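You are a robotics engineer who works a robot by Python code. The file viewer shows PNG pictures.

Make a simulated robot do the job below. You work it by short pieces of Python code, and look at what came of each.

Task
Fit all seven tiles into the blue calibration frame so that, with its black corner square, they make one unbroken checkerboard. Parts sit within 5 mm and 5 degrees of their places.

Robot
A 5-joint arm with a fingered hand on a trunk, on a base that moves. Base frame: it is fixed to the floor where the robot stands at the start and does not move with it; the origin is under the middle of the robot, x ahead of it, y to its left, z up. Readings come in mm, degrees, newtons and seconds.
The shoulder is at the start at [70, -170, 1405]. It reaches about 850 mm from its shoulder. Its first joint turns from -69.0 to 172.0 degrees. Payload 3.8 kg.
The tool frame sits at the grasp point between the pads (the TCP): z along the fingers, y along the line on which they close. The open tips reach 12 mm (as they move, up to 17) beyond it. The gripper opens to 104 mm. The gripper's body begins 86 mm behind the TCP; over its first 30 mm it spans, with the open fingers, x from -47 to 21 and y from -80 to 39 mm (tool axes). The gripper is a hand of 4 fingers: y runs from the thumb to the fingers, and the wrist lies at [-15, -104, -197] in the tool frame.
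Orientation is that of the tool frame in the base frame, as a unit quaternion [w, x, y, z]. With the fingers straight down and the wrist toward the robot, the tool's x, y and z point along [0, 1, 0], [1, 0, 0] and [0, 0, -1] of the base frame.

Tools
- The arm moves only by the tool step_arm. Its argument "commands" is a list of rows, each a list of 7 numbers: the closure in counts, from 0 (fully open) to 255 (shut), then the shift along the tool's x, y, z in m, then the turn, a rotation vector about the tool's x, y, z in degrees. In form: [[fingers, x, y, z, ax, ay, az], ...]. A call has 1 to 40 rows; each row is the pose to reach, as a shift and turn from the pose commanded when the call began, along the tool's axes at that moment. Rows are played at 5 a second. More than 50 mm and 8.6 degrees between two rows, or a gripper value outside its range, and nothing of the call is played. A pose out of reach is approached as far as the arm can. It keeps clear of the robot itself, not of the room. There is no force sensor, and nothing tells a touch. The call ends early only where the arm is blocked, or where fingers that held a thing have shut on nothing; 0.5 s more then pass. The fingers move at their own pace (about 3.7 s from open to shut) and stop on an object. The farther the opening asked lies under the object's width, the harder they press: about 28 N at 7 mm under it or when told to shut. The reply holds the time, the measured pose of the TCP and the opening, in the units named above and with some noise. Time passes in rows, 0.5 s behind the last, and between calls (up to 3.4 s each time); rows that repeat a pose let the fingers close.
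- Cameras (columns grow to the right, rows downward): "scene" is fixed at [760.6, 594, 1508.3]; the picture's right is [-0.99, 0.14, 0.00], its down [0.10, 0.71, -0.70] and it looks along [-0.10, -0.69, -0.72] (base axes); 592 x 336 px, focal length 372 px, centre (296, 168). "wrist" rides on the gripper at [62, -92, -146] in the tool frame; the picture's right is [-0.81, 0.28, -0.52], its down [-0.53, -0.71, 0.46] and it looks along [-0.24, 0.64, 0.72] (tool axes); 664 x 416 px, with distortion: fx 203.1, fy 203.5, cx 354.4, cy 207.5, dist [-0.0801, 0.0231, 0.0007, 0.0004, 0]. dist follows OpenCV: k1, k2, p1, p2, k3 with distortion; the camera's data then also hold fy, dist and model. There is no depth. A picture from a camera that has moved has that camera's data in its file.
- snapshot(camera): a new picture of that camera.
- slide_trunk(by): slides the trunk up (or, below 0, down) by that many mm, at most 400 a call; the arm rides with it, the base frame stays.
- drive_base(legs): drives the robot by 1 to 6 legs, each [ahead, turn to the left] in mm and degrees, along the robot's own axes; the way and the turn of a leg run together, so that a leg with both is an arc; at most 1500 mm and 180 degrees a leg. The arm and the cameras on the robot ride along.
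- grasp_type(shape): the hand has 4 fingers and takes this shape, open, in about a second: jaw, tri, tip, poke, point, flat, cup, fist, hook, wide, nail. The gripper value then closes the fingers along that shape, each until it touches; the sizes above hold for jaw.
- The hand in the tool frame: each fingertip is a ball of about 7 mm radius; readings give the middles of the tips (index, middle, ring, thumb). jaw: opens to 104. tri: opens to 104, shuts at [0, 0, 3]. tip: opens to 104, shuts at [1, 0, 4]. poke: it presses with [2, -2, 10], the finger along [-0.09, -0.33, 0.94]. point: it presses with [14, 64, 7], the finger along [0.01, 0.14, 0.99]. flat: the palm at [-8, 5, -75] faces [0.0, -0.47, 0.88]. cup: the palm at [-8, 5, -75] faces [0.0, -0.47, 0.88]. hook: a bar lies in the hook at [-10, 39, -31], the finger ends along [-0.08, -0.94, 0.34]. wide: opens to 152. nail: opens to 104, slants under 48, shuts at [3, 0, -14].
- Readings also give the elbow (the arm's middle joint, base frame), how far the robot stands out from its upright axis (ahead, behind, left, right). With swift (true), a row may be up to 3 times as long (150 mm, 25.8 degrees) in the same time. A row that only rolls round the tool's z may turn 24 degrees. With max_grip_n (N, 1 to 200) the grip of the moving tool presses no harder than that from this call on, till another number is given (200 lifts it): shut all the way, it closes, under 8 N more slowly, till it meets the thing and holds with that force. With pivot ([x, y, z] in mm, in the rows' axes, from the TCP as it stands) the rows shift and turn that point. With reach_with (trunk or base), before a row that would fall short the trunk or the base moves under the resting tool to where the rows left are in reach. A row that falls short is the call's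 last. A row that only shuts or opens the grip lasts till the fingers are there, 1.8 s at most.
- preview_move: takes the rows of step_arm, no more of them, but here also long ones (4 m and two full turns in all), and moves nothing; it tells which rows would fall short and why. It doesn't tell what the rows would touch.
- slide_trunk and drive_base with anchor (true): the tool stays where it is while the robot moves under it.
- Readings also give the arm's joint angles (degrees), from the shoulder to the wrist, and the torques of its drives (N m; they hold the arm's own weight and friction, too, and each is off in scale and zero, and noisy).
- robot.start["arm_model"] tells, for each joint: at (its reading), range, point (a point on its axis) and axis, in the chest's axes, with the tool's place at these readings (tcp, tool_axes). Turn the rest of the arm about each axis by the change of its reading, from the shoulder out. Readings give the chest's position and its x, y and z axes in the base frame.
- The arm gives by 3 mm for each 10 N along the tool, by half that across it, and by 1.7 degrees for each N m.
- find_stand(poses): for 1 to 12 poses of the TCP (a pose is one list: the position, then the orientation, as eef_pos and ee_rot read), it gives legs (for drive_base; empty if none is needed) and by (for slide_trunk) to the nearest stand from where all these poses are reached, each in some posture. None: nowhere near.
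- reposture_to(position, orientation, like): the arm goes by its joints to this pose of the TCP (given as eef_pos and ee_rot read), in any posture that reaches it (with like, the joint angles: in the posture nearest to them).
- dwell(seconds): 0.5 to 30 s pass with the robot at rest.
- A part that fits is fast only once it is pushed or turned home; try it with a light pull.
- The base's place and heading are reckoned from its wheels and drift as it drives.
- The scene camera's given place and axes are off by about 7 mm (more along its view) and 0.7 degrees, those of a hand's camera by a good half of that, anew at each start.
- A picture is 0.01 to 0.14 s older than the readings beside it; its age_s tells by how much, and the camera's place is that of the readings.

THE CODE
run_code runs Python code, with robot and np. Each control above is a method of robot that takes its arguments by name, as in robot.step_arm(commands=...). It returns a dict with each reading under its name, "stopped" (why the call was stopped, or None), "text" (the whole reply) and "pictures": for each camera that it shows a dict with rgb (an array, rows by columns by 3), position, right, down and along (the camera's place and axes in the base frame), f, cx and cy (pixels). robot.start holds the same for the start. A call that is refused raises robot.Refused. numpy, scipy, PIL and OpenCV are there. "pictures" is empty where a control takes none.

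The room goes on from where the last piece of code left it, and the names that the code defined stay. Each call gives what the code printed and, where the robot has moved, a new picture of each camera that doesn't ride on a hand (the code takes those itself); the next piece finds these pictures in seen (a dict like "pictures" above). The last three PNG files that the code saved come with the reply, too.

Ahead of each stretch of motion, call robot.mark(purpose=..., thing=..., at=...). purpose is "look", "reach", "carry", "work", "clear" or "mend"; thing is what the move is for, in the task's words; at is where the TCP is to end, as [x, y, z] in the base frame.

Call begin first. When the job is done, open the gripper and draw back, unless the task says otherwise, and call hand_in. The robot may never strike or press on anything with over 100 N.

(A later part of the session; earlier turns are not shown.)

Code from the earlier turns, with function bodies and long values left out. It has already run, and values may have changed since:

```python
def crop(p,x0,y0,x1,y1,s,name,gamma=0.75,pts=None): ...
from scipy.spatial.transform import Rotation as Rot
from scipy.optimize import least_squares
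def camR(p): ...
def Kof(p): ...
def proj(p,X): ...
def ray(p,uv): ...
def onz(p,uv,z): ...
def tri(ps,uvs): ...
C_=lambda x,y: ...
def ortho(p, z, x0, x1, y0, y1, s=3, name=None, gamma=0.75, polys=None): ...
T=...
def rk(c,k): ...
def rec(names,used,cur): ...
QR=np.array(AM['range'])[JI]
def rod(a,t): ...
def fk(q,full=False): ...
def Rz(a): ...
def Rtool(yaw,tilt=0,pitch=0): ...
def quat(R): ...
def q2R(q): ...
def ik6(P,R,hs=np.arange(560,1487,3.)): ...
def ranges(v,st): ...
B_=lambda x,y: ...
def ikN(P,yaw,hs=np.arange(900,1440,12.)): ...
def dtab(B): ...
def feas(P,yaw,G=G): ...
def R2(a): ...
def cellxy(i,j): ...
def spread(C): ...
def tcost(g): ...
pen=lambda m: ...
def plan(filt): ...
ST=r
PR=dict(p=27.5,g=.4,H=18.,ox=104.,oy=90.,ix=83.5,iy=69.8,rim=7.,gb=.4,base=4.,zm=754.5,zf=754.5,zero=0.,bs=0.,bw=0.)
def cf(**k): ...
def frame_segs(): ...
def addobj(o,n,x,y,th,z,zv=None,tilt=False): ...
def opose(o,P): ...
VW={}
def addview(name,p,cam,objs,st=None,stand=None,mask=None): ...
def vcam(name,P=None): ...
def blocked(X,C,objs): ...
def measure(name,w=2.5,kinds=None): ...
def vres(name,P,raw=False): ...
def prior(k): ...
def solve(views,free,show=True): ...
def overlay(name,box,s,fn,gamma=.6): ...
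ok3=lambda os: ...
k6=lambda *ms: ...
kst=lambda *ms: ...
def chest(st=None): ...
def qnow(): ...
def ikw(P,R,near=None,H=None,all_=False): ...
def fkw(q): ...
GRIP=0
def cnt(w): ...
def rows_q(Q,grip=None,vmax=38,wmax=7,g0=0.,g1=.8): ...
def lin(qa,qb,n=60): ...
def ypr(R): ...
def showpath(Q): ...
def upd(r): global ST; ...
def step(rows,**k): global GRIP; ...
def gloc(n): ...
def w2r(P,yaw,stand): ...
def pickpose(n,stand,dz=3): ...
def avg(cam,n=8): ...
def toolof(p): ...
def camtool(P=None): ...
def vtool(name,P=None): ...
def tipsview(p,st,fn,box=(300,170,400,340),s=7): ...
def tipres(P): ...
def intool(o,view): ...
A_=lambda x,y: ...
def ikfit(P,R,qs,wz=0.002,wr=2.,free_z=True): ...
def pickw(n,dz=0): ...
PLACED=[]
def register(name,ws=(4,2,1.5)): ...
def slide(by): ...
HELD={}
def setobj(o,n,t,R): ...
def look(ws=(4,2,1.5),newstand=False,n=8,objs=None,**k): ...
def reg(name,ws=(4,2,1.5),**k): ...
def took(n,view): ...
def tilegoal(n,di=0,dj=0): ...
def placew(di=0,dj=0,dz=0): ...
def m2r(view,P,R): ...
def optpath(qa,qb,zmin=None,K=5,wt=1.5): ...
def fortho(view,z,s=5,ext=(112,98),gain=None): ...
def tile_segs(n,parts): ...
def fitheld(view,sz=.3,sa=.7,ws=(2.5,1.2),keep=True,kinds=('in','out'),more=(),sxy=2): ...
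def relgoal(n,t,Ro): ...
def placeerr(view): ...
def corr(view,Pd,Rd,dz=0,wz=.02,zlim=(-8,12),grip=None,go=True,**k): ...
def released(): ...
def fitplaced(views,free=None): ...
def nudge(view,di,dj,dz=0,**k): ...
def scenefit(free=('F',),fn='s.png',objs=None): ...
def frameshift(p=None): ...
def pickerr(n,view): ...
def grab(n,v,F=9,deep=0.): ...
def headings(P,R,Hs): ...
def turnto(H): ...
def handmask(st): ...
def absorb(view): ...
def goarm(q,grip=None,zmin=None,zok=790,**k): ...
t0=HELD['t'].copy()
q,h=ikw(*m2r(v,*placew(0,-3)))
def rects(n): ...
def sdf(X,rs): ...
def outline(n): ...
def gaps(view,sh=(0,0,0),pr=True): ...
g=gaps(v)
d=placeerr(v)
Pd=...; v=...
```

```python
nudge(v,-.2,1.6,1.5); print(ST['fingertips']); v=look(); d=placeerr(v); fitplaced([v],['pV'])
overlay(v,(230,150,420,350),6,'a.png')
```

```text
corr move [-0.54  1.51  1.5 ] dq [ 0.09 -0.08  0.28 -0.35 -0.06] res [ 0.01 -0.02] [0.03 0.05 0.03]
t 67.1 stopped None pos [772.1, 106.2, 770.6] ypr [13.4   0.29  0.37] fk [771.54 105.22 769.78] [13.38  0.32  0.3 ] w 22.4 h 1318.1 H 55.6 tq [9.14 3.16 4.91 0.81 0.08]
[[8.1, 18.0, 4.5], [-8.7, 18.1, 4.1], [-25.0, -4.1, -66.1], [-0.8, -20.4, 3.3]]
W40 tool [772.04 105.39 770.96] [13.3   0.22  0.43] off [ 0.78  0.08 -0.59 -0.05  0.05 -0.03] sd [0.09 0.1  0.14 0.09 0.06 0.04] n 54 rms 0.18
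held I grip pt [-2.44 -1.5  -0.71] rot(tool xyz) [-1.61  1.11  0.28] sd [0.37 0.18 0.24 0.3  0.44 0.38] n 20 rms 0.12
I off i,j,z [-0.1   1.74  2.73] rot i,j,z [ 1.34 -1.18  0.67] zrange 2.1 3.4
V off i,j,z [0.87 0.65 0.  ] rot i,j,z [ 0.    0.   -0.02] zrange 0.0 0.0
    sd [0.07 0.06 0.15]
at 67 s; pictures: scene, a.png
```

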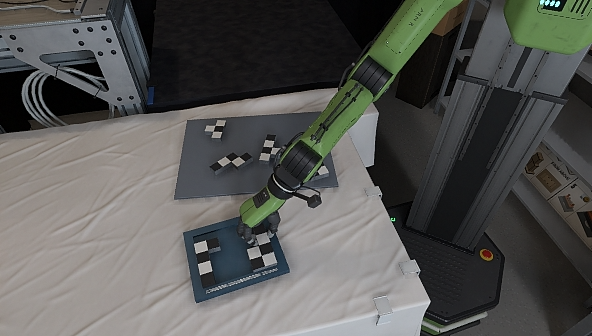

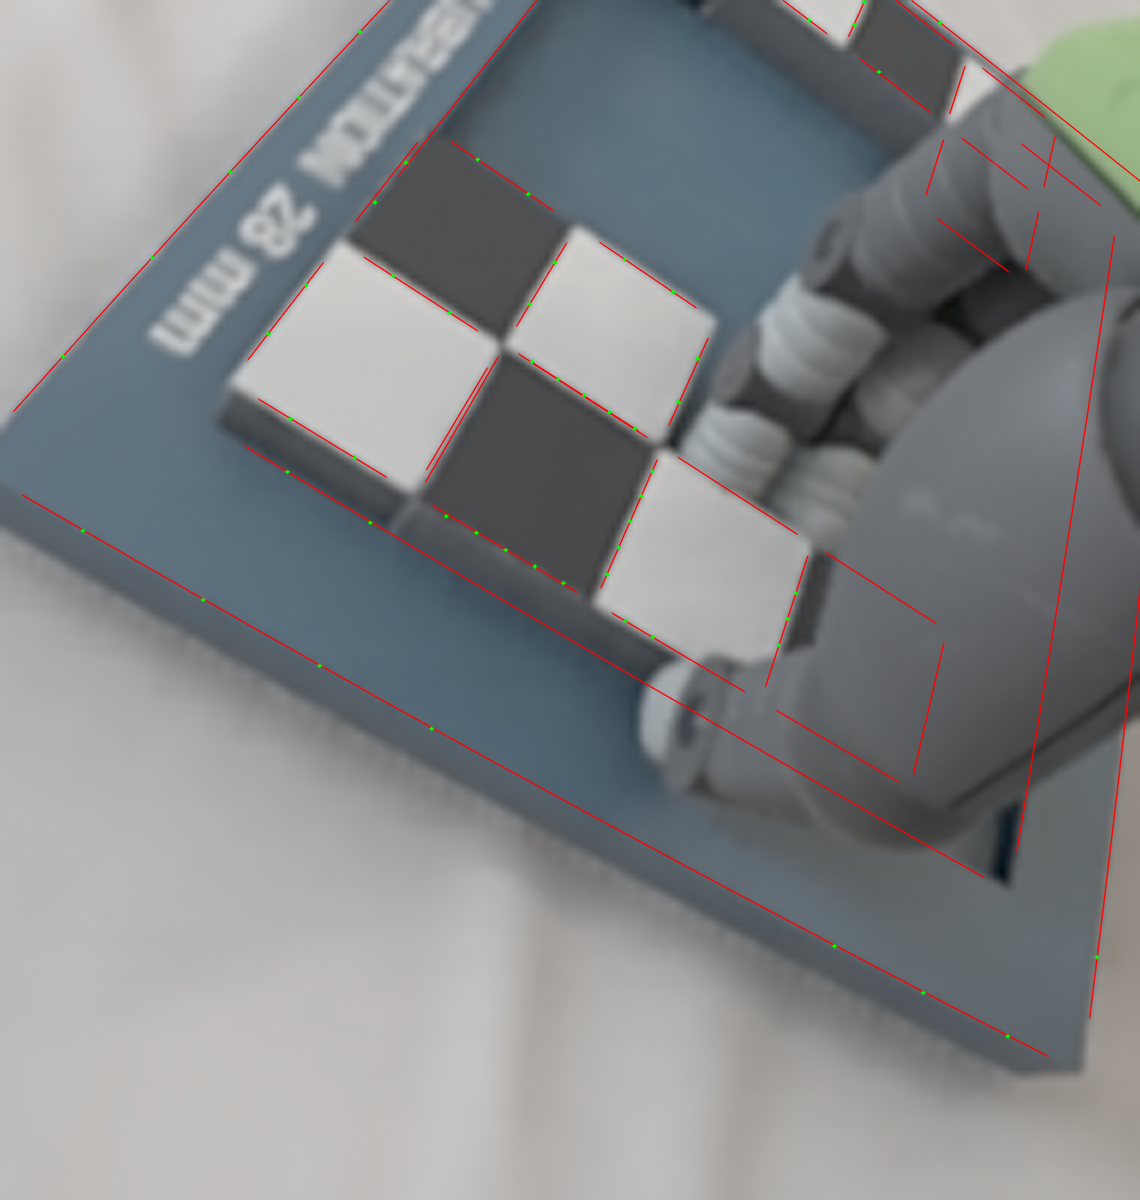

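```python
robot.mark(purpose='clear',thing='straight tile',at=[772,106,771])
step([[cnt(98),0,0,0,0,0,0]]); print(ST['fingertips']); released(); v=look(); fitplaced([v],['pV','pI'])
def tipsF(view):
    p,R=vtool(view);t,RF=opose('F',PR); return (p+np.array(VW[view]['st']['fingertips'])@R.T-t)@RF
print(tipsF(v))
overlay(v,(230,150,420,350),6,'a.png')
def ikpt(X,pt,R,qs,wt=3.,wy=.7):
    def f(q):
        p,Rr=fkw(q); return np.r_[(p+Rr@pt-X)*8,np.degrees(Rot.from_matrix(Rr@R.T).as_rotvec())*[wt,wt,wy],(q-qs)*.02]
    return least_squares(f,qs,bounds=(QR[:,0],QR[:,1])).x
def ptpath(view,pt,ptsF,**k):
    """joint postures that put tool point pt on the frame points ptsF"""
    t,RF=opose('F',PR);R=vtool(view)[1];qs=[qnow()]
    for X in ptsF:
        Xr,Rr=m2r(view,t+RF@np.array(X,float),R); qs.append(ikpt(Xr,pt,Rr,qs[-1],**k)); p,Rq=fkw(qs[-1]); print(X,qs[-1].round(1),p.round(1),ypr(Rq),(p+Rq@pt-Xr))
    return qs
def rows_of(qs,grip=None):
    p0,R0_=fk(qs[0]); return [[GRIP if grip is None else grip,*map(float,R0_.T@(fk(q)[0]-p0)/1000),*map(float,np.degrees(Rot.from_matrix(R0_.T@fk(q)[1]).as_rotvec()))] for q in qs[1:]]
qs=ptpath(v,np.array([0,55.5,4]),[(-12,5,13),(-12,25,13),(-12,44,13),(-15,52,12.5),(-20,53,12.5),(-24,53,12.5)])
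```

```text
t 68.7 stopped None pos [771.0, 106.4, 770.4] ypr [13.48  0.52  0.26] fk [771.06 107.11 769.92] [13.53  0.53  0.14] w 95.0 h 1318.2 H 55.6 tq [9.32 5.36 4.09 0.45 0.02]
[[8.4, 56.6, 4.2], [-9.2, 55.0, 3.3], [-25.1, -6.8, -56.2], [-1.0, -56.2, 2.7]]
W41 tool [771.63 107.04 770.82] [13.41  0.42  0.32] off [ 1.27  1.1  -0.94  0.03  0.11 -0.08] sd [0.07 0.04 0.11 0.06 0.04 0.03] n 73 rms 0.10
V off i,j,z [0.93 0.61 0.  ] rot i,j,z [ 0.    0.   -0.06] zrange 0.0 0.0
    sd [0.1  0.09 0.12]
I off i,j,z [-0.05  1.1   0.  ] rot i,j,z [ 0.    0.   -0.38] zrange 0.0 0.0
    sd [0.23 0.14 0.36]
[[ -12.5     6.58   13.25]
 [ -13.76  -11.05   14.02]
 [ -74.92  -28.56   73.74]
 [-125.09   -4.92   15.31]]
(-12, 5, 13) [ 11.5  23.9  71.8 -55.3  42.6] [771.1 113.5 769.6] [14.16  0.5   0.37] [ 0. -0.  0.]
(-12, 25, 13) [ 13.3  22.4  70.4 -54.6  39.8] [767.4 130.8 769.7] [16.48  0.66  0.51] [ 0. -0.  0.]
(-12, 44, 13) [ 15.   21.   68.8 -53.9  37.1] [764.  147.4 769.8] [18.65  0.81  0.62] [ 0. -0.  0.]
(-15, 52, 12.5) [ 15.2  20.4  68.8 -53.8  36.1] [759.7 153.6 769.4] [19.73  0.88  0.67] [ 0.   -0.01  0.  ]
(-20, 53, 12.5) [ 14.4  20.2  70.1 -54.2  36. ] [754.7 153.1 769.4] [20.11  0.91  0.7 ] [ 0.   -0.01  0.  ]
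(-24, 53, 12.5) [ 13.7  20.2  71.2 -54.5  36.1] [750.9 152.  769.4] [20.33  0.93  0.71] [ 0.   -0.01  0.  ]
at 69 s; pictures: scene, a.png
```

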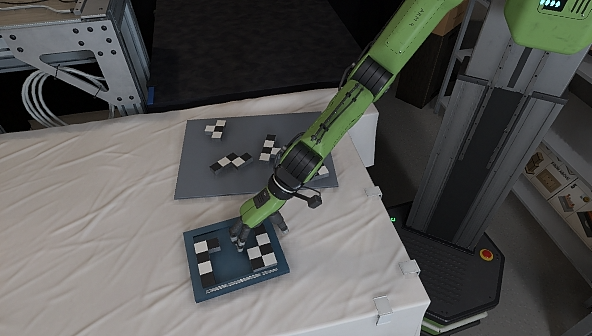

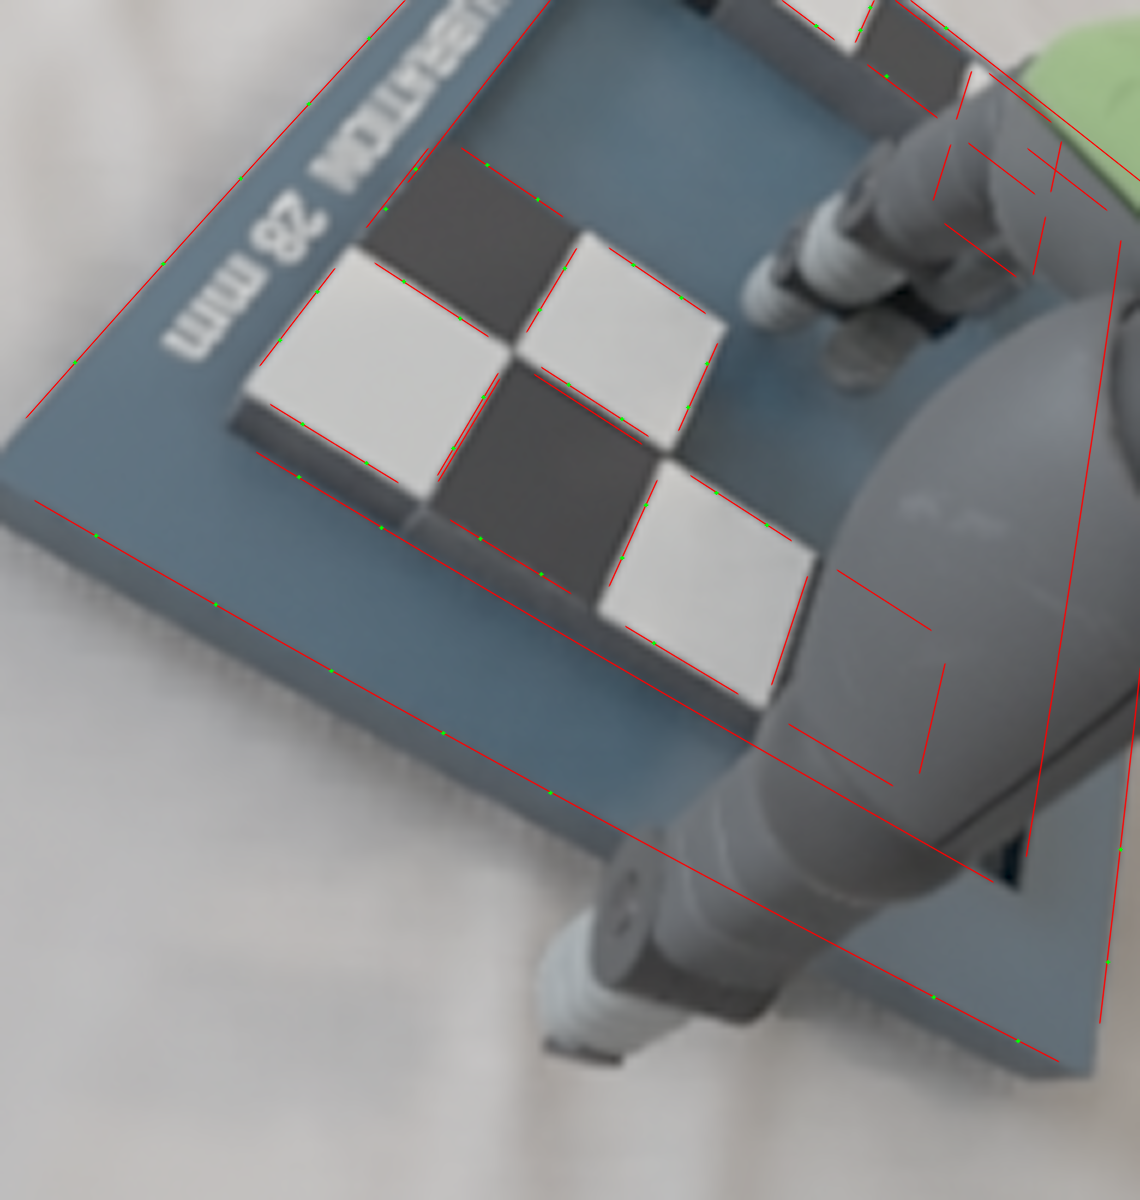

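```python
qs=ptpath(v,np.array([0,55.5,4]),[(-12,5,13),(-12,25,13),(-12,44,13),(-15,52,12.5),(-20,53,12.5),(-23,53,12.5),(-24.3,53,12.5)])
robot.mark(purpose='work',thing='V-shaped tile',at=[751,152,770])
step(rows_of(qs)); v=look(); print(tipsF(v)); fitplaced([v],['pV','pI'])
Pd,Rd=pickw('T'); headings(*m2r(v,Pd,Rd),range(41,49,1))
t,R=opose('F',PR); headings(*m2r(v,t+R@[-42,-56,16],Rtool(PR['F.t'])),range(42,48,2))
overlay(v,(230,150,420,350),6,'a.png')
```

```text
(-12, 5, 13) [ 11.5  23.9  71.8 -55.3  42.6] [771.1 113.5 769.6] [14.16  0.5   0.37] [ 0. -0.  0.]
(-12, 25, 13) [ 13.3  22.4  70.4 -54.6  39.8] [767.4 130.8 769.7] [16.48  0.66  0.51] [ 0. -0.  0.]
(-12, 44, 13) [ 15.   21.   68.8 -53.9  37.1] [764.  147.4 769.8] [18.65  0.81  0.62] [ 0. -0.  0.]
(-15, 52, 12.5) [ 15.2  20.4  68.8 -53.8  36.1] [759.7 153.6 769.4] [19.73  0.88  0.67] [ 0.   -0.01  0.  ]
(-20, 53, 12.5) [ 14.4  20.2  70.1 -54.2  36. ] [754.7 153.1 769.4] [20.11  0.91  0.7 ] [ 0.   -0.01  0.  ]
(-23, 53, 12.5) [ 13.8  20.2  70.9 -54.4  36. ] [751.8 152.3 769.4] [20.28  0.92  0.71] [ 0.   -0.01  0.  ]
(-24.3, 53, 12.5) [ 13.6  20.2  71.3 -54.5  36.1] [750.6 152.  769.4] [20.35  0.93  0.71] [ 0.   -0.01  0.  ]
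t 70.6 stopped None pos [750.6, 152.2, 769.3] ypr [20.2   1.26  0.6 ] fk [750.63 151.85 769.38] [20.2   1.08  0.67] w 96.4 h 1318.2 H 55.6 tq [ 9.22  3.38  3.66  0.14 -0.01]
W42 tool [752.47 152.16 771.35] [19.54  1.2   1.16] off [ 1.73  0.46  3.2   0.07  0.46 -0.69] sd [0.19 0.08 0.27 0.07 0.08 0.08] n 30 rms 0.15
[[ -21.55   59.97   13.8 ]
 [ -21.71   43.54   12.9 ]
 [ -80.69   18.91   72.71]
 [-133.46   38.94   16.95]]
V off i,j,z [-0.72  0.36  0.  ] rot i,j,z [0.   0.   0.11] zrange 0.0 0.0
    sd [0.18 0.25 0.31]
I off i,j,z [-0.26  1.28  0.  ] rot i,j,z [0.   0.   0.05] zrange 0.0 0.0
    sd [0.98 0.31 0.69]
  H 41 []
  H 42 []
  H 43 []
  H 44 [(array([  39.,   48.,   39., -102.,  106.]), 1142)]
  H 45 [(array([ 39.,  48.,  34., -97., 107.]), 1166)]
  H 46 [(array([ 40.,  48.,  29., -93., 108.]), 1182)]
  H 47 [(array([ 40.,  48.,  25., -90., 108.]), 1192)]
  H 48 [(array([ 41.,  49.,  22., -88., 109.]), 1200)]
  H 42 [(array([ 22.,  18.,  77., -66.,  28.]), 1237)]
  H 44 [(array([ 20.,  19.,  71., -59.,  30.]), 1276)]
  H 46 [(array([ 19.,  20.,  65., -53.,  32.]), 1306)]
at 71 s; pictures: scene, a.png
```

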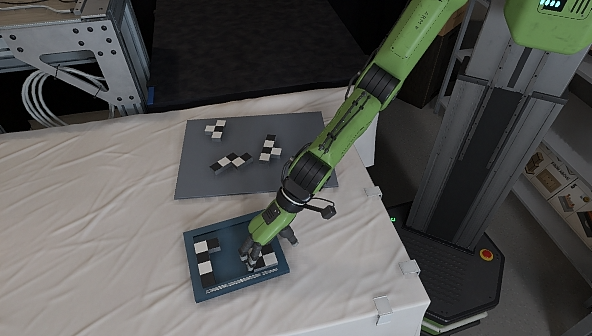

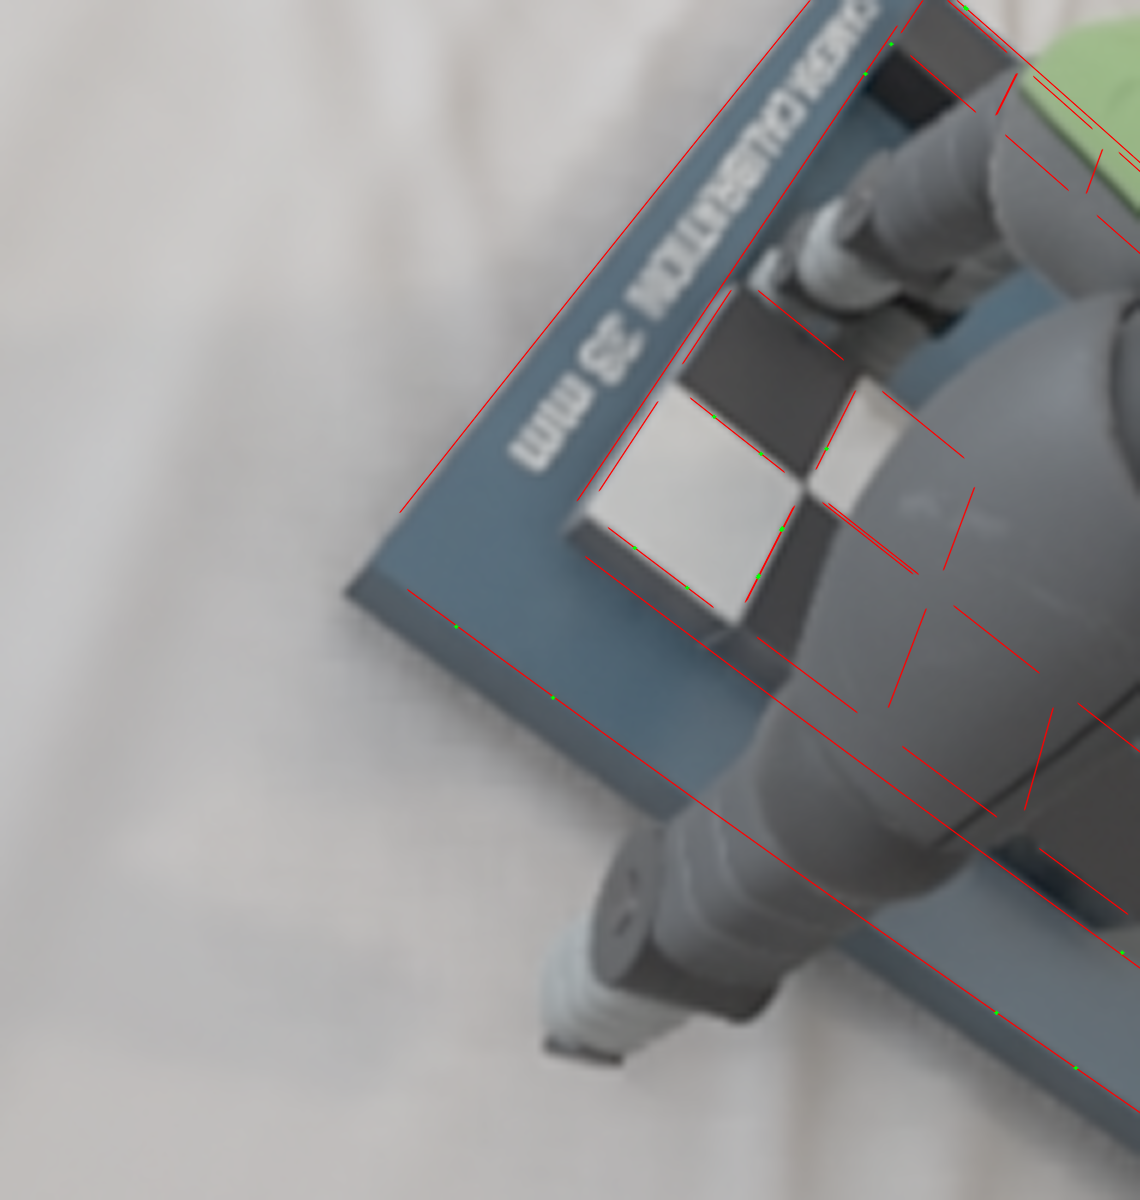

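```python
qs=ptpath(v,np.array([0,55.5,4]),[(-15,52,13.5),(-12,51,22),(-12,48,40),(-12,45,55)])
robot.mark(purpose='clear',thing='V-shaped tile',at=[762,147,812])
step(rows_of(qs)); v=look(); fitplaced([v]); absorb(v)
Pd,Rd=pickw('T')
robot.mark(purpose='reach',thing='T-shaped tile',at=[float(x) for x in Pd])
turnto(45.5); v=look(ws=(6,4,2,1.5),newstand=True); absorb(v)
q,h=ikw(*m2r(v,Pd,Rd)); print(q,h)
goarm(q,cnt(100)); v=look(); e=pickerr('T',v); print(ST['fingertips'])
overlay(v,(100,50,550,400),3,'a.png')
```

```text
(-15, 52, 13.5) [ 15.   20.4  69.3 -54.   36.1] [759.1 154.  770.5] [19.79  0.92  0.65] [-0.  0. -0.]
(-12, 51, 22) [ 15.3  20.8  70.5 -55.7  36.6] [762.  154.3 778.9] [19.11  0.87  0.61] [-0.  0. -0.]
(-12, 48, 40) [ 14.7  21.5  74.7 -59.8  37.9] [762.2 152.5 796.9] [17.87  0.79  0.53] [-0.  0. -0.]
(-12, 45, 55) [ 14.5  22.2  78.  -63.2  39.1] [762.6 150.6 811.8] [16.74  0.71  0.46] [-0.  0. -0.]
t 71.8 stopped None pos [760.3, 149.4, 812.4] ypr [16.99  0.78  0.29] fk [761.19 149.82 812.71] [16.98  0.72  0.18] w 96.3 h 1318.2 H 55.6 tq [10.49  4.86  4.26  0.48  0.03]
W43 tool [761.79 149.44 813.06] [16.97  0.58  0.24] off [ 1.23 -0.38 -0.21 -0.09 -0.1   0.01] sd [0.09 0.08 0.22 0.07 0.08 0.05] n 40 rms 0.07
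L off i,j,z [0.25 0.35 0.  ] rot i,j,z [ 0.    0.   -0.11] zrange 0.0 0.0
    sd [1. 1. 1.]
V off i,j,z [-0.52  0.5   0.  ] rot i,j,z [ 0.    0.   -0.05] zrange 0.0 0.0
    sd [0.16 0.18 0.19]
I off i,j,z [0.4  1.48 0.  ] rot i,j,z [ 0.    0.   -0.21] zrange 0.0 0.0
    sd [0.62 0.24 0.58]
t 73.1 stopped None pos [794.8, 36.3, 811.7] ypr [6.48 0.67 0.45] fk [793.64  36.05 811.97] [6.52 0.74 0.48] w 96.3 h 1318.2 H 45.2 tq [10.24  4.41  4.08  0.56 -0.01]
W44 tool [794.53  36.17 813.5 ] [6.48 0.61 0.59] off [-0.45  1.72 -0.01 -0.08  0.04  0.14] sd [0.04 0.06 0.05 0.02 0.03 0.01] n 119 rms 0.10
[ 39.63  48.23  32.13 -95.98 107.39] 1169.357416085457
rows 18 zmin 812 tilt 1 every row is in reach
t 77.2 stopped None pos [876.5, -309.5, 916.1] ypr [-101.59    0.11    0.01] fk [ 878.25 -309.71  916.45] [-101.55    0.21    0.09] w 97.7 h 1318.2 H 45.3 tq [10.51  8.42  3.18 -0.17  0.07]
W45 tool [ 877.44 -309.53  916.9 ] [-101.57    0.08    0.04] off [-1.12 -1.    0.03  0.04  0.1  -0.14] sd [0.2  0.36 0.29 0.12 0.08 0.03] n 43 rms 0.08
grip point (top) from tcp [ -0.27  -0.94 149.94] yaw err -0.04 tilt [0.08 0.04]
[[9.1, 55.8, 4.0], [-8.8, 56.9, 4.4], [-24.7, -7.1, -54.9], [-0.2, -58.0, 1.3]]
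at 77 s; pictures: scene, a.png
```

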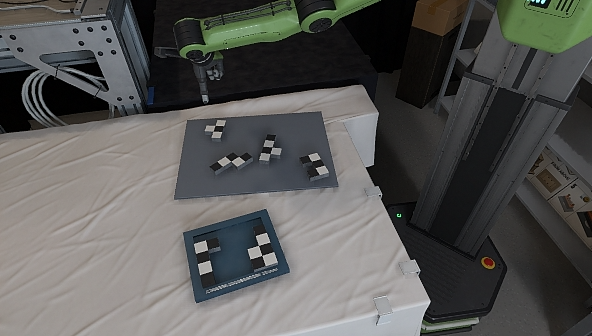

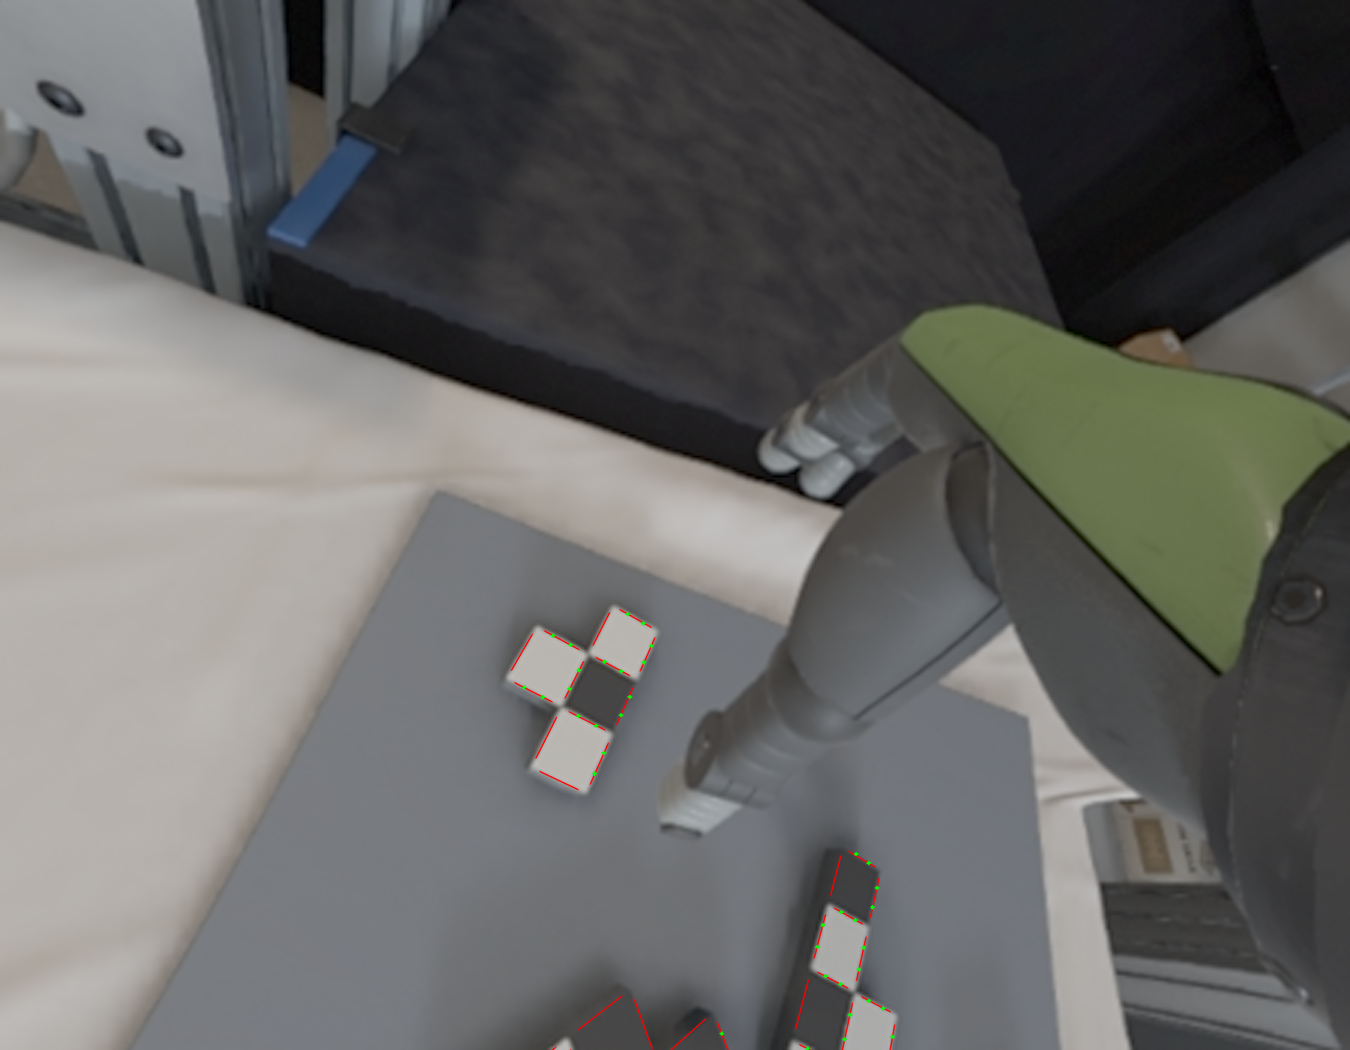

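```python
slide(-e[2]-1.8); v=look(); e=pickerr('T',v)
assert abs(e[0])<2.5 and abs(e[1])<3 and -2.5<e[2]<.3
step([[255,0,0,0,0,0,0]],max_grip_n=10); print(ST['fingertips']); took('T',v); v=look(); overlay(v,(260,160,420,340),6,'a.png')
q,h=ikw(*m2r(v,*placew(2,0))); print(q,h)
Pd,Rd=placew()
robot.mark(purpose='carry',thing='T-shaped tile',at=[float(x) for x in Pd])
assert ST['grip_width']>74
slide(max(40,h+35-ST['chest position'][2])); v=look(sz=.5,sa=1.5); print(ST['fingertips']); overlay(v,(260,160,420,340),6,'b.png')
```

```text
t 79.5 stopped None pos [876.8, -309.8, 765.1] ypr [-101.59    0.      0.  ] fk [ 876.89 -309.26  764.95] [-101.61    0.14    0.06] w 97.7 h 1166.9 H 45.3 tq [10.9   7.83  3.07  0.01  0.05]
W46 tool [ 877.03 -310.05  765.76] [-101.64    0.1     0.18] off [-1.35 -2.6   0.38  0.05 -0.08 -0.02] sd [0.15 0.15 0.29 0.11 0.09 0.06] n 26 rms 0.07
grip point (top) from tcp [ 0.02 -1.54 -1.19] yaw err 0.04 tilt [0.1  0.18]
t 81.0 stopped None pos [877.8, -309.3, 763.3] ypr [-101.59    0.11    0.01] fk [ 876.9  -308.88  763.38] [-101.56    0.14    0.05] w 86.2 h 1166.8 H 45.3 tq [10.58  8.29  3.32 -0.16  0.  ]
[[7.0, 50.4, 4.5], [-9.2, 46.4, 4.1], [-24.2, -6.9, -60.0], [0.8, -46.2, 3.8]]
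W47 tool [ 877.16 -308.81  764.23] [-101.48    0.      0.1 ] off [ 1.42 -0.93  0.72 -0.05  0.05  0.14] sd [0.65 0.83 0.53 0.17 0.14 0.31] n 14 rms 0.05
held T grip pt [ 0.58 -1.8  -1.28] rot(tool xyz) [-1.2  -0.44  1.42] sd [0.3  0.4  0.3  0.22 0.67 0.68] n 21 rms 1.14
[ 25.48  17.69  44.7  -38.75  28.7 ] 1360.2194492541685
t 83.9 stopped None pos [877.4, -309.0, 992.4] ypr [-101.59    0.      0.  ] fk [ 876.44 -309.53  991.15] [-101.5     0.1     0.09] w 83.8 h 1395.4 H 45.3 tq [ 9.98  7.93  3.28 -0.17  0.04]
W48 tool [ 876.42 -308.96  992.78] [-101.6     0.03    0.07] off [-1.19 -0.75 -0.39  0.07 -0.07 -0.01] sd [0.4  0.61 0.52 0.14 0.11 0.04] n 44 rms 0.05
held T grip pt [ 0.61  1.11 -1.37] rot(tool xyz) [-1.16  0.25  0.42] sd [0.19 0.33 0.43 0.15 0.36 0.32] n 31 rms 0.13
[[9.2, 49.9, 5.1], [-8.1, 46.7, 3.6], [-25.0, -5.4, -65.5], [0.3, -47.5, 3.7]]
at 84 s; pictures: scene, a.png, b.png
```

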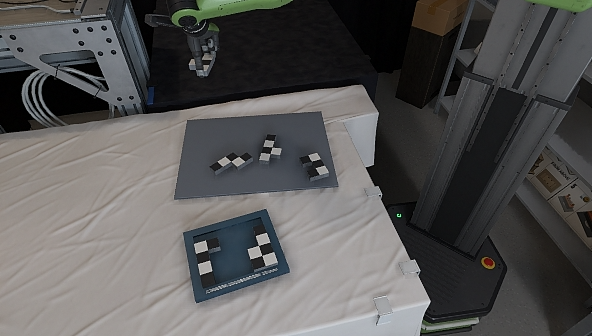

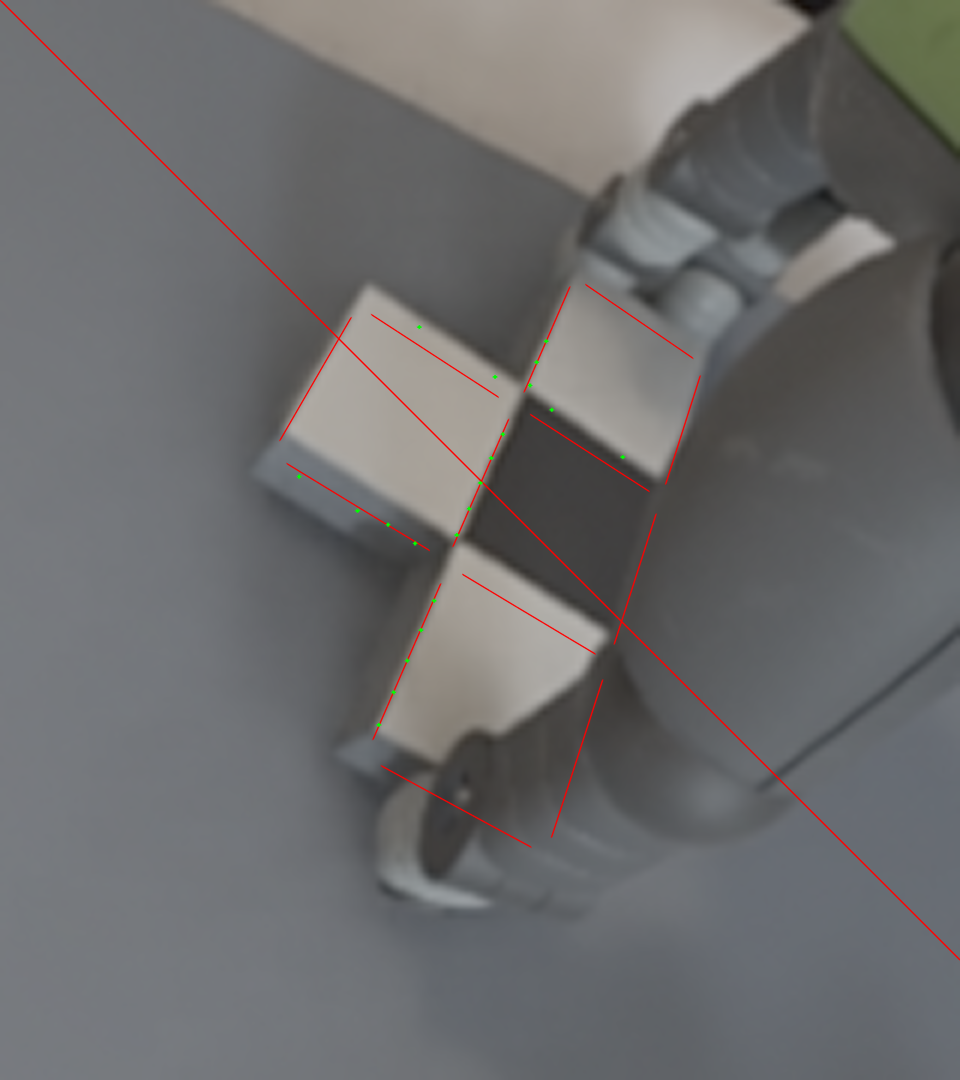

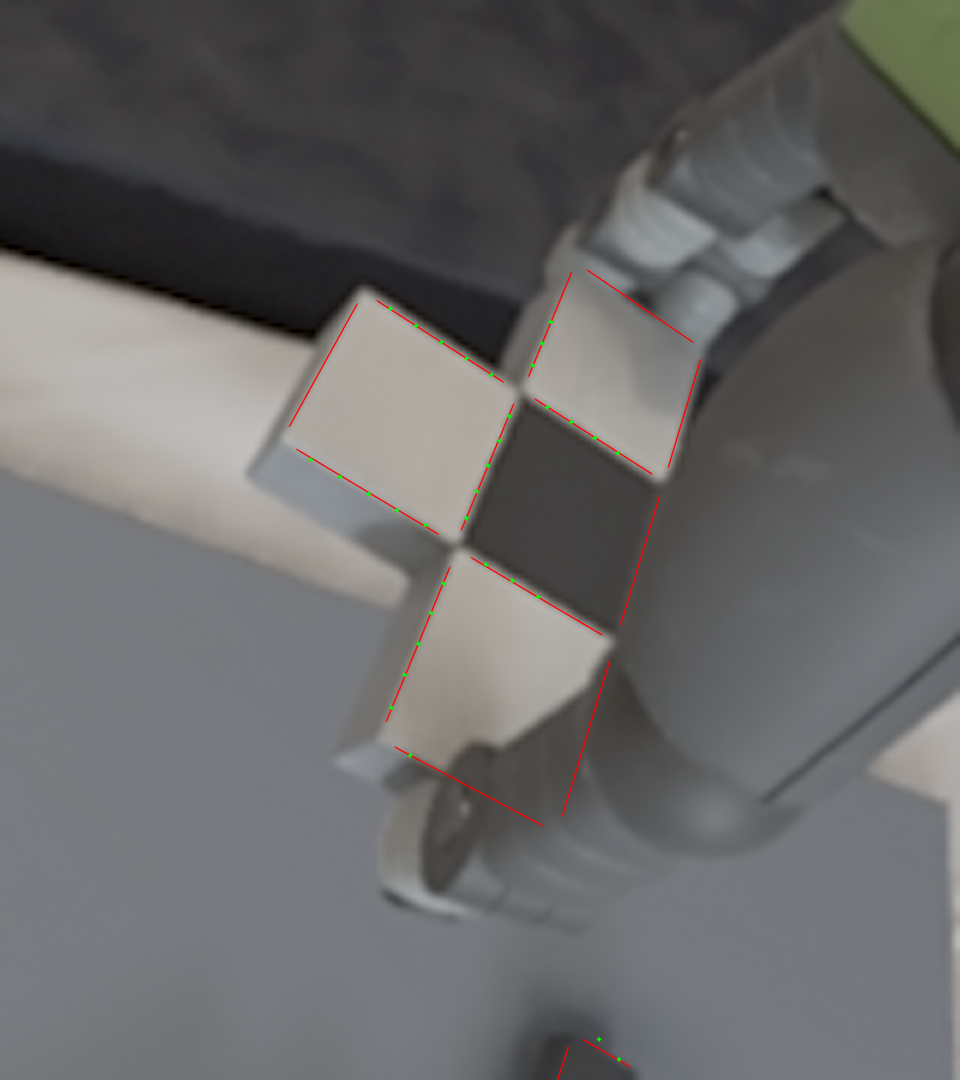

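```python
fitheld(v,sz=2,sa=2); fitheld(v,sz=2,sa=2,kinds=('in','out','bot'),keep=False)
q,h=ikw(*m2r(v,*placew(2.5,.3))); print(q,h)
goarm(q); v=look(sz=1,sa=1.5); d=placeerr(v); print(ST['fingertips']); fitplaced([v],['pV','pI']); gaps(v)
overlay(v,(150,70,450,370),4,'a.png')
```

```text
held T grip pt [ 0.52  1.3  -1.05] rot(tool xyz) [-1.41  0.41  0.33] sd [0.31 0.63 0.83 0.22 0.61 0.42] n 31 rms 0.13
held T grip pt [ 0.69  0.89 -1.72] rot(tool xyz) [-0.92  0.06  0.56] sd [0.17 0.27 0.38 0.12 0.3  0.23] n 45 rms 0.13
[ 21.83  18.79  58.98 -50.36  30.2 ] 1319.7625607588254
rows 19 zmin 842 tilt 1 every row is in reach
t 88.2 stopped None pos [811.0, 61.0, 844.4] ypr [12.67 -0.5   1.36] fk [809.84  62.32 843.53] [12.81 -0.41  1.36] w 82.1 h 1395.4 H 45.3 tq [12.46  3.97  4.25  0.52  0.06]
W49 tool [811.84  61.73 844.86] [12.69 -0.51  1.46] off [ 1.04 -1.52  0.7  -0.1   0.09 -0.05] sd [0.06 0.08 0.08 0.03 0.05 0.01] n 105 rms 0.10
held T grip pt [ 0.33  1.47 -1.24] rot(tool xyz) [-0.6  -1.27  1.45] sd [0.52 0.13 0.65 0.18 0.44 0.35] n 31 rms 0.15
T off i,j,z [ 4.07  0.11 76.71] rot i,j,z [-1.8   0.84 -1.1 ] zrange 76.0 77.3
[[8.9, 49.2, 4.2], [-9.1, 46.8, 3.8], [-24.5, -4.3, -64.7], [-0.3, -46.1, 3.1]]
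V off i,j,z [-0.48  0.54  0.  ] rot i,j,z [0.   0.   0.05] zrange 0.0 0.0
    sd [0.07 0.08 0.14]
I off i,j,z [0.12 1.27 0.  ] rot i,j,z [ 0.    0.   -0.63] zrange 0.0 0.0
    sd [0.12 0.07 0.17]
gaps {'wall_i': 4.54, 'wall_j': 0.16, 'pI': 1.5}
at 88 s; pictures: scene, a.png
```

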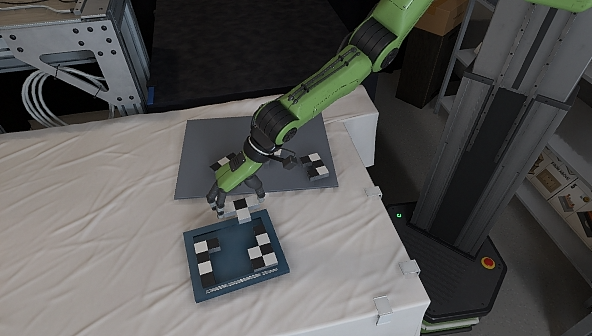

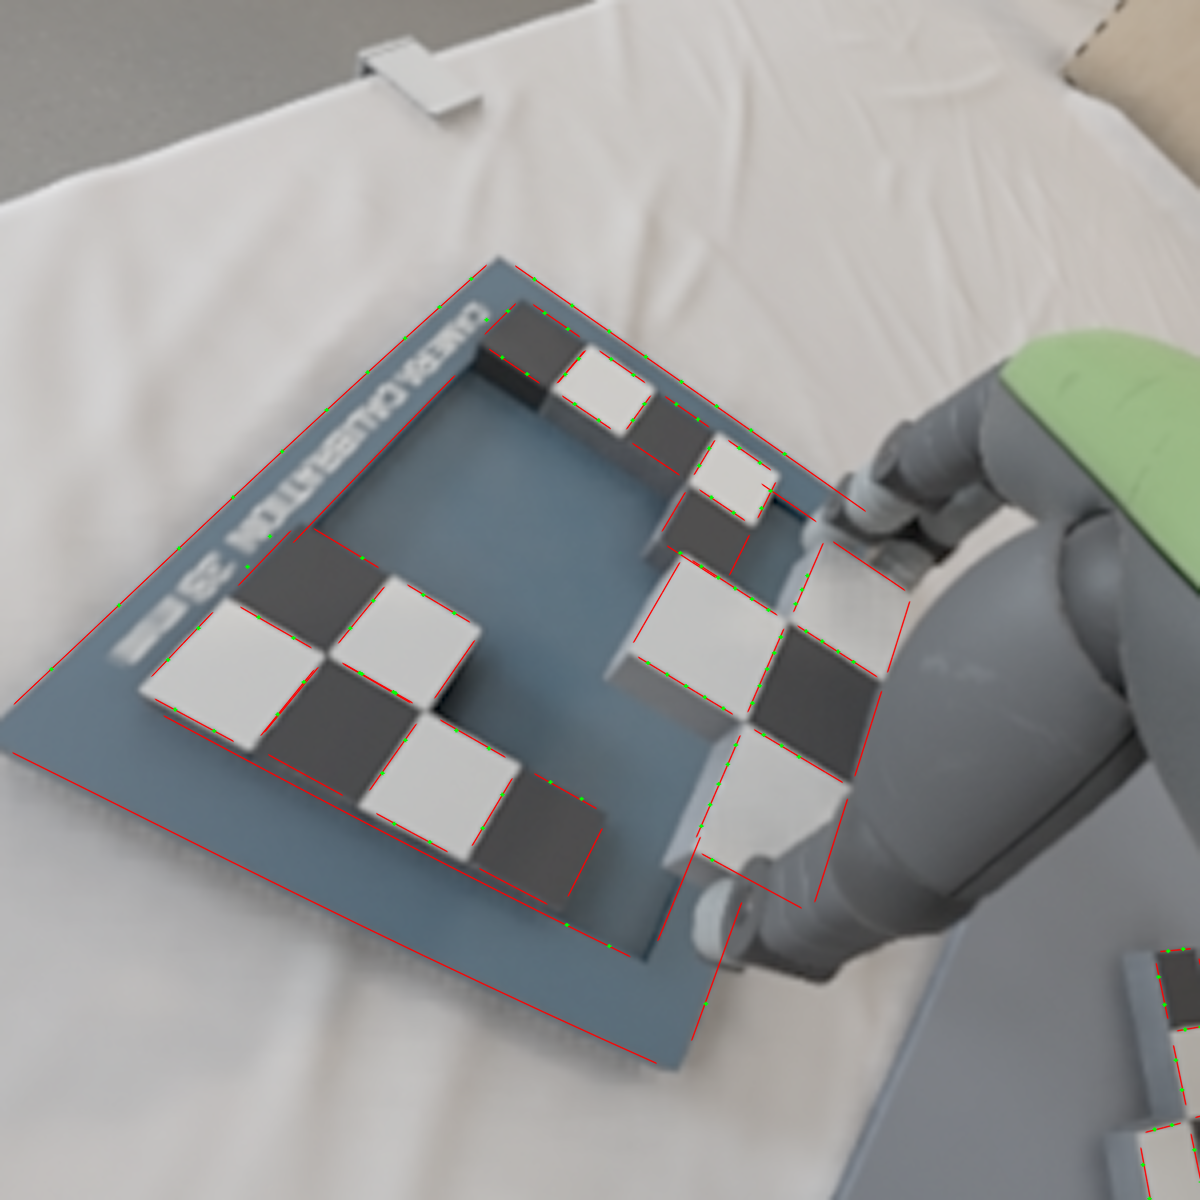

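```python
AIR=dict(kinds=('in','out','bot'),sz=.5,sa=1.)
fitheld(v,**AIR); placeerr(v)
corr(v,*placew(2,.8),zlim=(-30,10)); v=look(**AIR); d=placeerr(v); gaps(v)
slide(-(d[2]-20)); v=look(**AIR); d=placeerr(v); g=gaps(v)
if min(g.values())>.35:
    slide(-(vtool(v)[0][2]-771.3)); v=look(); d=placeerr(v); gaps(v)
overlay(v,(230,150,420,350),6,'a.png')
```

```text
held T grip pt [ 0.43  1.24 -1.66] rot(tool xyz) [-0.27 -1.47  1.47] sd [0.3  0.07 0.36 0.11 0.28 0.2 ] n 41 rms 0.15
T off i,j,z [ 3.75  0.14 77.12] rot i,j,z [-2.    1.17 -1.11] zrange 76.4 77.9
corr move [ -1.97  -0.13 -30.02] dq [ 0.29 -0.79 -7.28  9.16  0.03] res [-0.08  0.15] [-0.35 -0.36 -0.3 ]
t 89.5 stopped None pos [809.4, 60.6, 813.3] ypr [13.39  1.    0.21] fk [808.77  61.   813.56] [13.38  0.99  0.17] w 82.9 h 1395.3 H 45.3 tq [12.43  3.98  4.53  0.53  0.01]
W50 tool [809.72  60.78 814.49] [13.34  0.94  0.37] off [ 0.47 -1.15  0.68  0.03  0.11 -0.16] sd [0.04 0.06 0.06 0.02 0.04 0.01] n 105 rms 0.08
held T grip pt [ 0.79  1.44 -1.79] rot(tool xyz) [ 0.27 -1.51  1.05] sd [0.28 0.07 0.34 0.11 0.26 0.2 ] n 43 rms 0.15
T off i,j,z [ 1.66  0.42 47.07] rot i,j,z [-0.58  0.65 -0.05] zrange 46.8 47.5
gaps {'wall_i': 2.5, 'wall_j': 1.24, 'pI': 1.72}
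t 90.5 stopped None pos [809.6, 60.6, 787.4] ypr [13.39  1.    0.21] fk [808.3   58.45 787.03] [13.44  0.97  0.14] w 82.9 h 1368.6 H 45.3 tq [12.69  4.21  4.18  0.62  0.02]
W51 tool [809.26  60.58 787.62] [13.34  0.91  0.31] off [ 0.67  0.38  0.97 -0.07  0.03 -0.08] sd [0.03 0.05 0.05 0.02 0.03 0.01] n 97 rms 0.11
held T grip pt [ 0.8   1.39 -1.89] rot(tool xyz) [ 0.42 -1.49  1.05] sd [0.23 0.07 0.28 0.1  0.22 0.19] n 45 rms 0.11
T off i,j,z [ 1.08  0.32 20.31] rot i,j,z [-0.59  0.74 -0.06] zrange 20.0 20.7
gaps {'wall_i': 1.92, 'wall_j': 1.14, 'pI': 1.8}
t 91.4 stopped None pos [809.9, 59.7, 770.2] ypr [13.39  1.    0.21] fk [807.18  60.46 771.31] [13.36  0.98  0.24] w 82.9 h 1352.5 H 45.3 tq [12.64  4.16  4.32  0.65 -0.06]
W52 tool [809.17  60.43 771.52] [13.33  0.91  0.32] off [ 0.33 -0.45 -0.12 -0.02  0.07 -0.05] sd [0.03 0.05 0.05 0.02 0.03 0.02] n 81 rms 0.09
held T grip pt [ 0.81  1.33 -1.93] rot(tool xyz) [ 0.54 -1.26  1.04] sd [0.23 0.09 0.27 0.11 0.23 0.24] n 31 rms 0.09
T off i,j,z [0.88 0.27 4.27] rot i,j,z [-0.36  0.86 -0.06] zrange 3.9 4.7
gaps {'wall_i': 1.72, 'wall_j': 1.09, 'pI': 1.86}
at 91 s; pictures: scene, a.png
```

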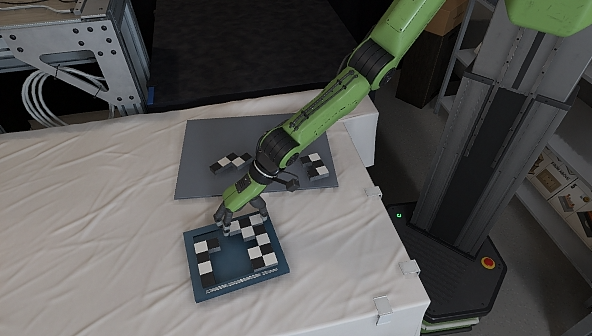

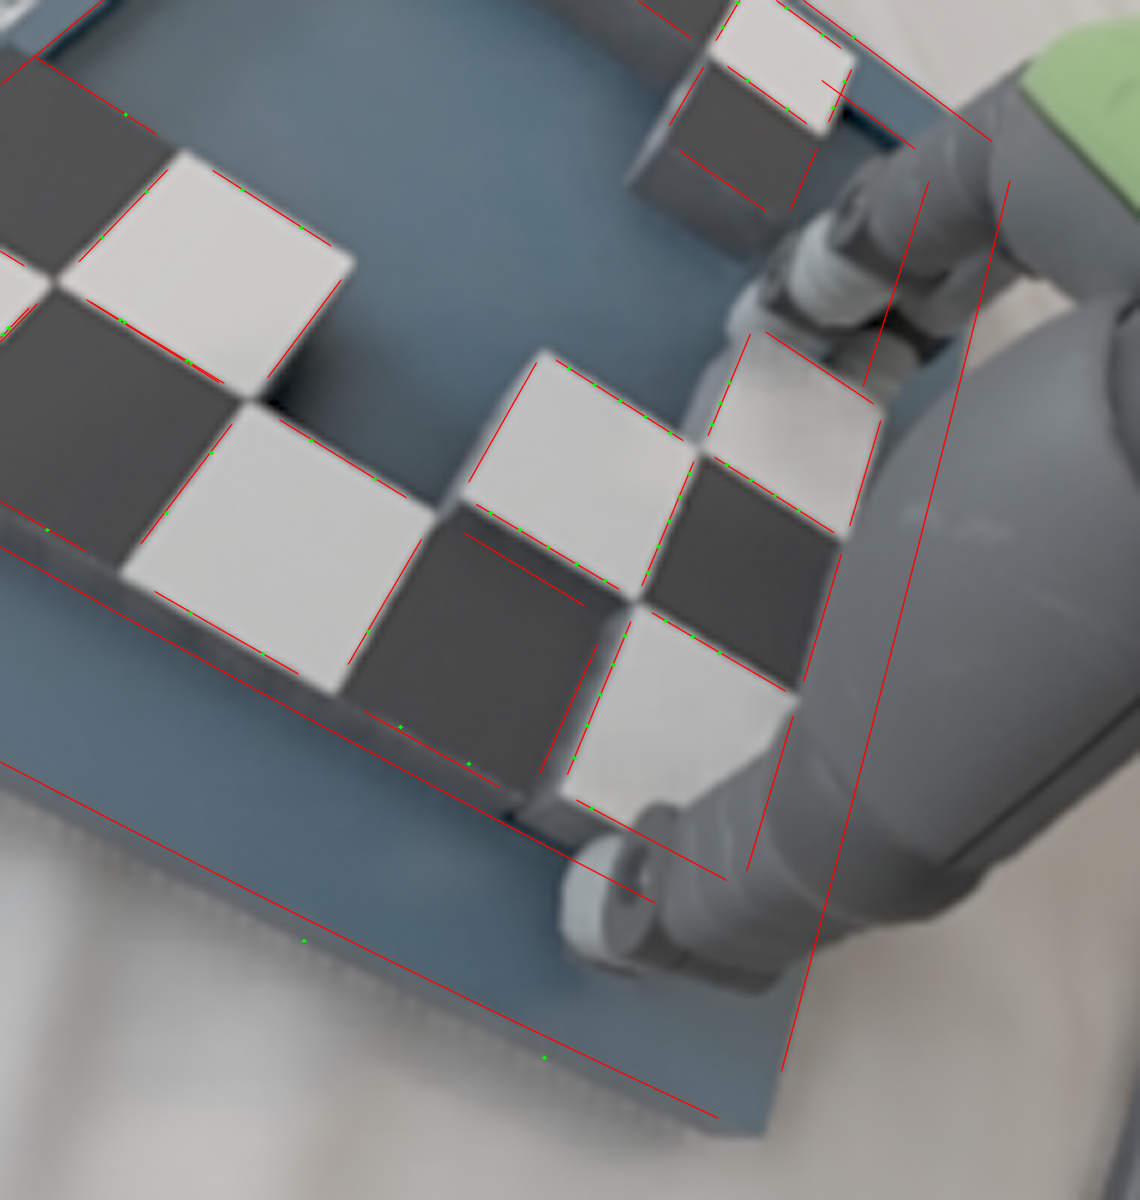

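```python
nudge(v,-1.6,-.8,-1.3); v=look(); d=placeerr(v); g=gaps(v)
if d[2]<4.5:
    robot.mark(purpose='clear',thing='T-shaped tile',at=[808,59,820])
    step([[cnt(94),0,0,0,0,0,0]]); print(ST['fingertips']); released(); v=look(); fitplaced([v],['pV','pI','pT']); print(tipsF(v))
    headings(*m2r(v,*pickw('N')),[45.3]);headings(*m2r(v,*pickw('U')),[45.3])
overlay(v,(230,150,420,350),6,'a.png')
```

```text
corr move [-1.39 -1.12 -1.3 ] dq [-0.33  0.01  0.23  0.08  0.1 ] res [ 0. -0.] [0.01 0.01 0.  ]
t 91.9 stopped None pos [807.3, 60.3, 770.4] ypr [13.33  1.06 -0.04] fk [806.08  60.22 770.98] [13.45  1.07  0.07] w 82.6 h 1352.6 H 45.3 tq [11.34  3.55  3.68  0.37 -0.01]
W53 tool [807.66  59.77 770.83] [13.35  0.95  0.27] off [ 1.05 -1.47  0.01 -0.08  0.12 -0.13] sd [0.04 0.05 0.05 0.02 0.03 0.02] n 79 rms 0.08
held T grip pt [ 0.84  1.75 -1.99] rot(tool xyz) [ 0.59 -1.07  1.06] sd [0.23 0.09 0.28 0.11 0.23 0.24] n 31 rms 0.09
T off i,j,z [-0.33  0.04  3.67] rot i,j,z [-0.14  0.87 -0.05] zrange 3.3 4.1
gaps {'wall_i': 0.52, 'wall_j': 0.87, 'pI': 0.78}
t 93.4 stopped None pos [806.0, 59.5, 769.7] ypr [13.32  1.07  0.12] fk [805.81  59.97 770.89] [13.42  1.03  0.15] w 94.6 h 1352.6 H 45.3 tq [11.92  4.28  3.97  0.53  0.04]
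[[9.4, 54.0, 3.8], [-8.4, 53.9, 4.2], [-25.5, -8.1, -56.4], [-0.2, -55.2, 2.7]]
W54 tool [806.96  59.72 770.23] [13.33  0.89  0.3 ] off [ 1.   -1.34 -0.09 -0.1   0.07 -0.15] sd [0.04 0.03 0.05 0.02 0.03 0.02] n 88 rms 0.12
V off i,j,z [-0.48  0.53  0.  ] rot i,j,z [0.   0.   0.02] zrange 0.0 0.0
    sd [0.09 0.07 0.11]
I off i,j,z [-0.12  1.15  0.  ] rot i,j,z [ 0.  0. -1.] zrange 0.0 0.0
    sd [0.14 0.1  0.18]
T off i,j,z [ 1.58 -0.35  0.  ] rot i,j,z [0.   0.   0.26] zrange 0.0 0.0
    sd [0.13 0.12 0.16]
[[  9.19 -46.37  13.25]
 [  9.4  -64.16  12.55]
 [-51.91 -83.34  73.23]
 [-99.82 -57.91  14.84]]
  H 45.3 [(array([ 12.,  38.,  74., -89.,  89.]), 1245)]
  H 45.3 [(array([-56.,  85., 132., -60., 111.]), 1188), (array([-36.,  42., 113., -51.,  65.]), 1295)]
at 93 s; pictures: scene, a.png
```

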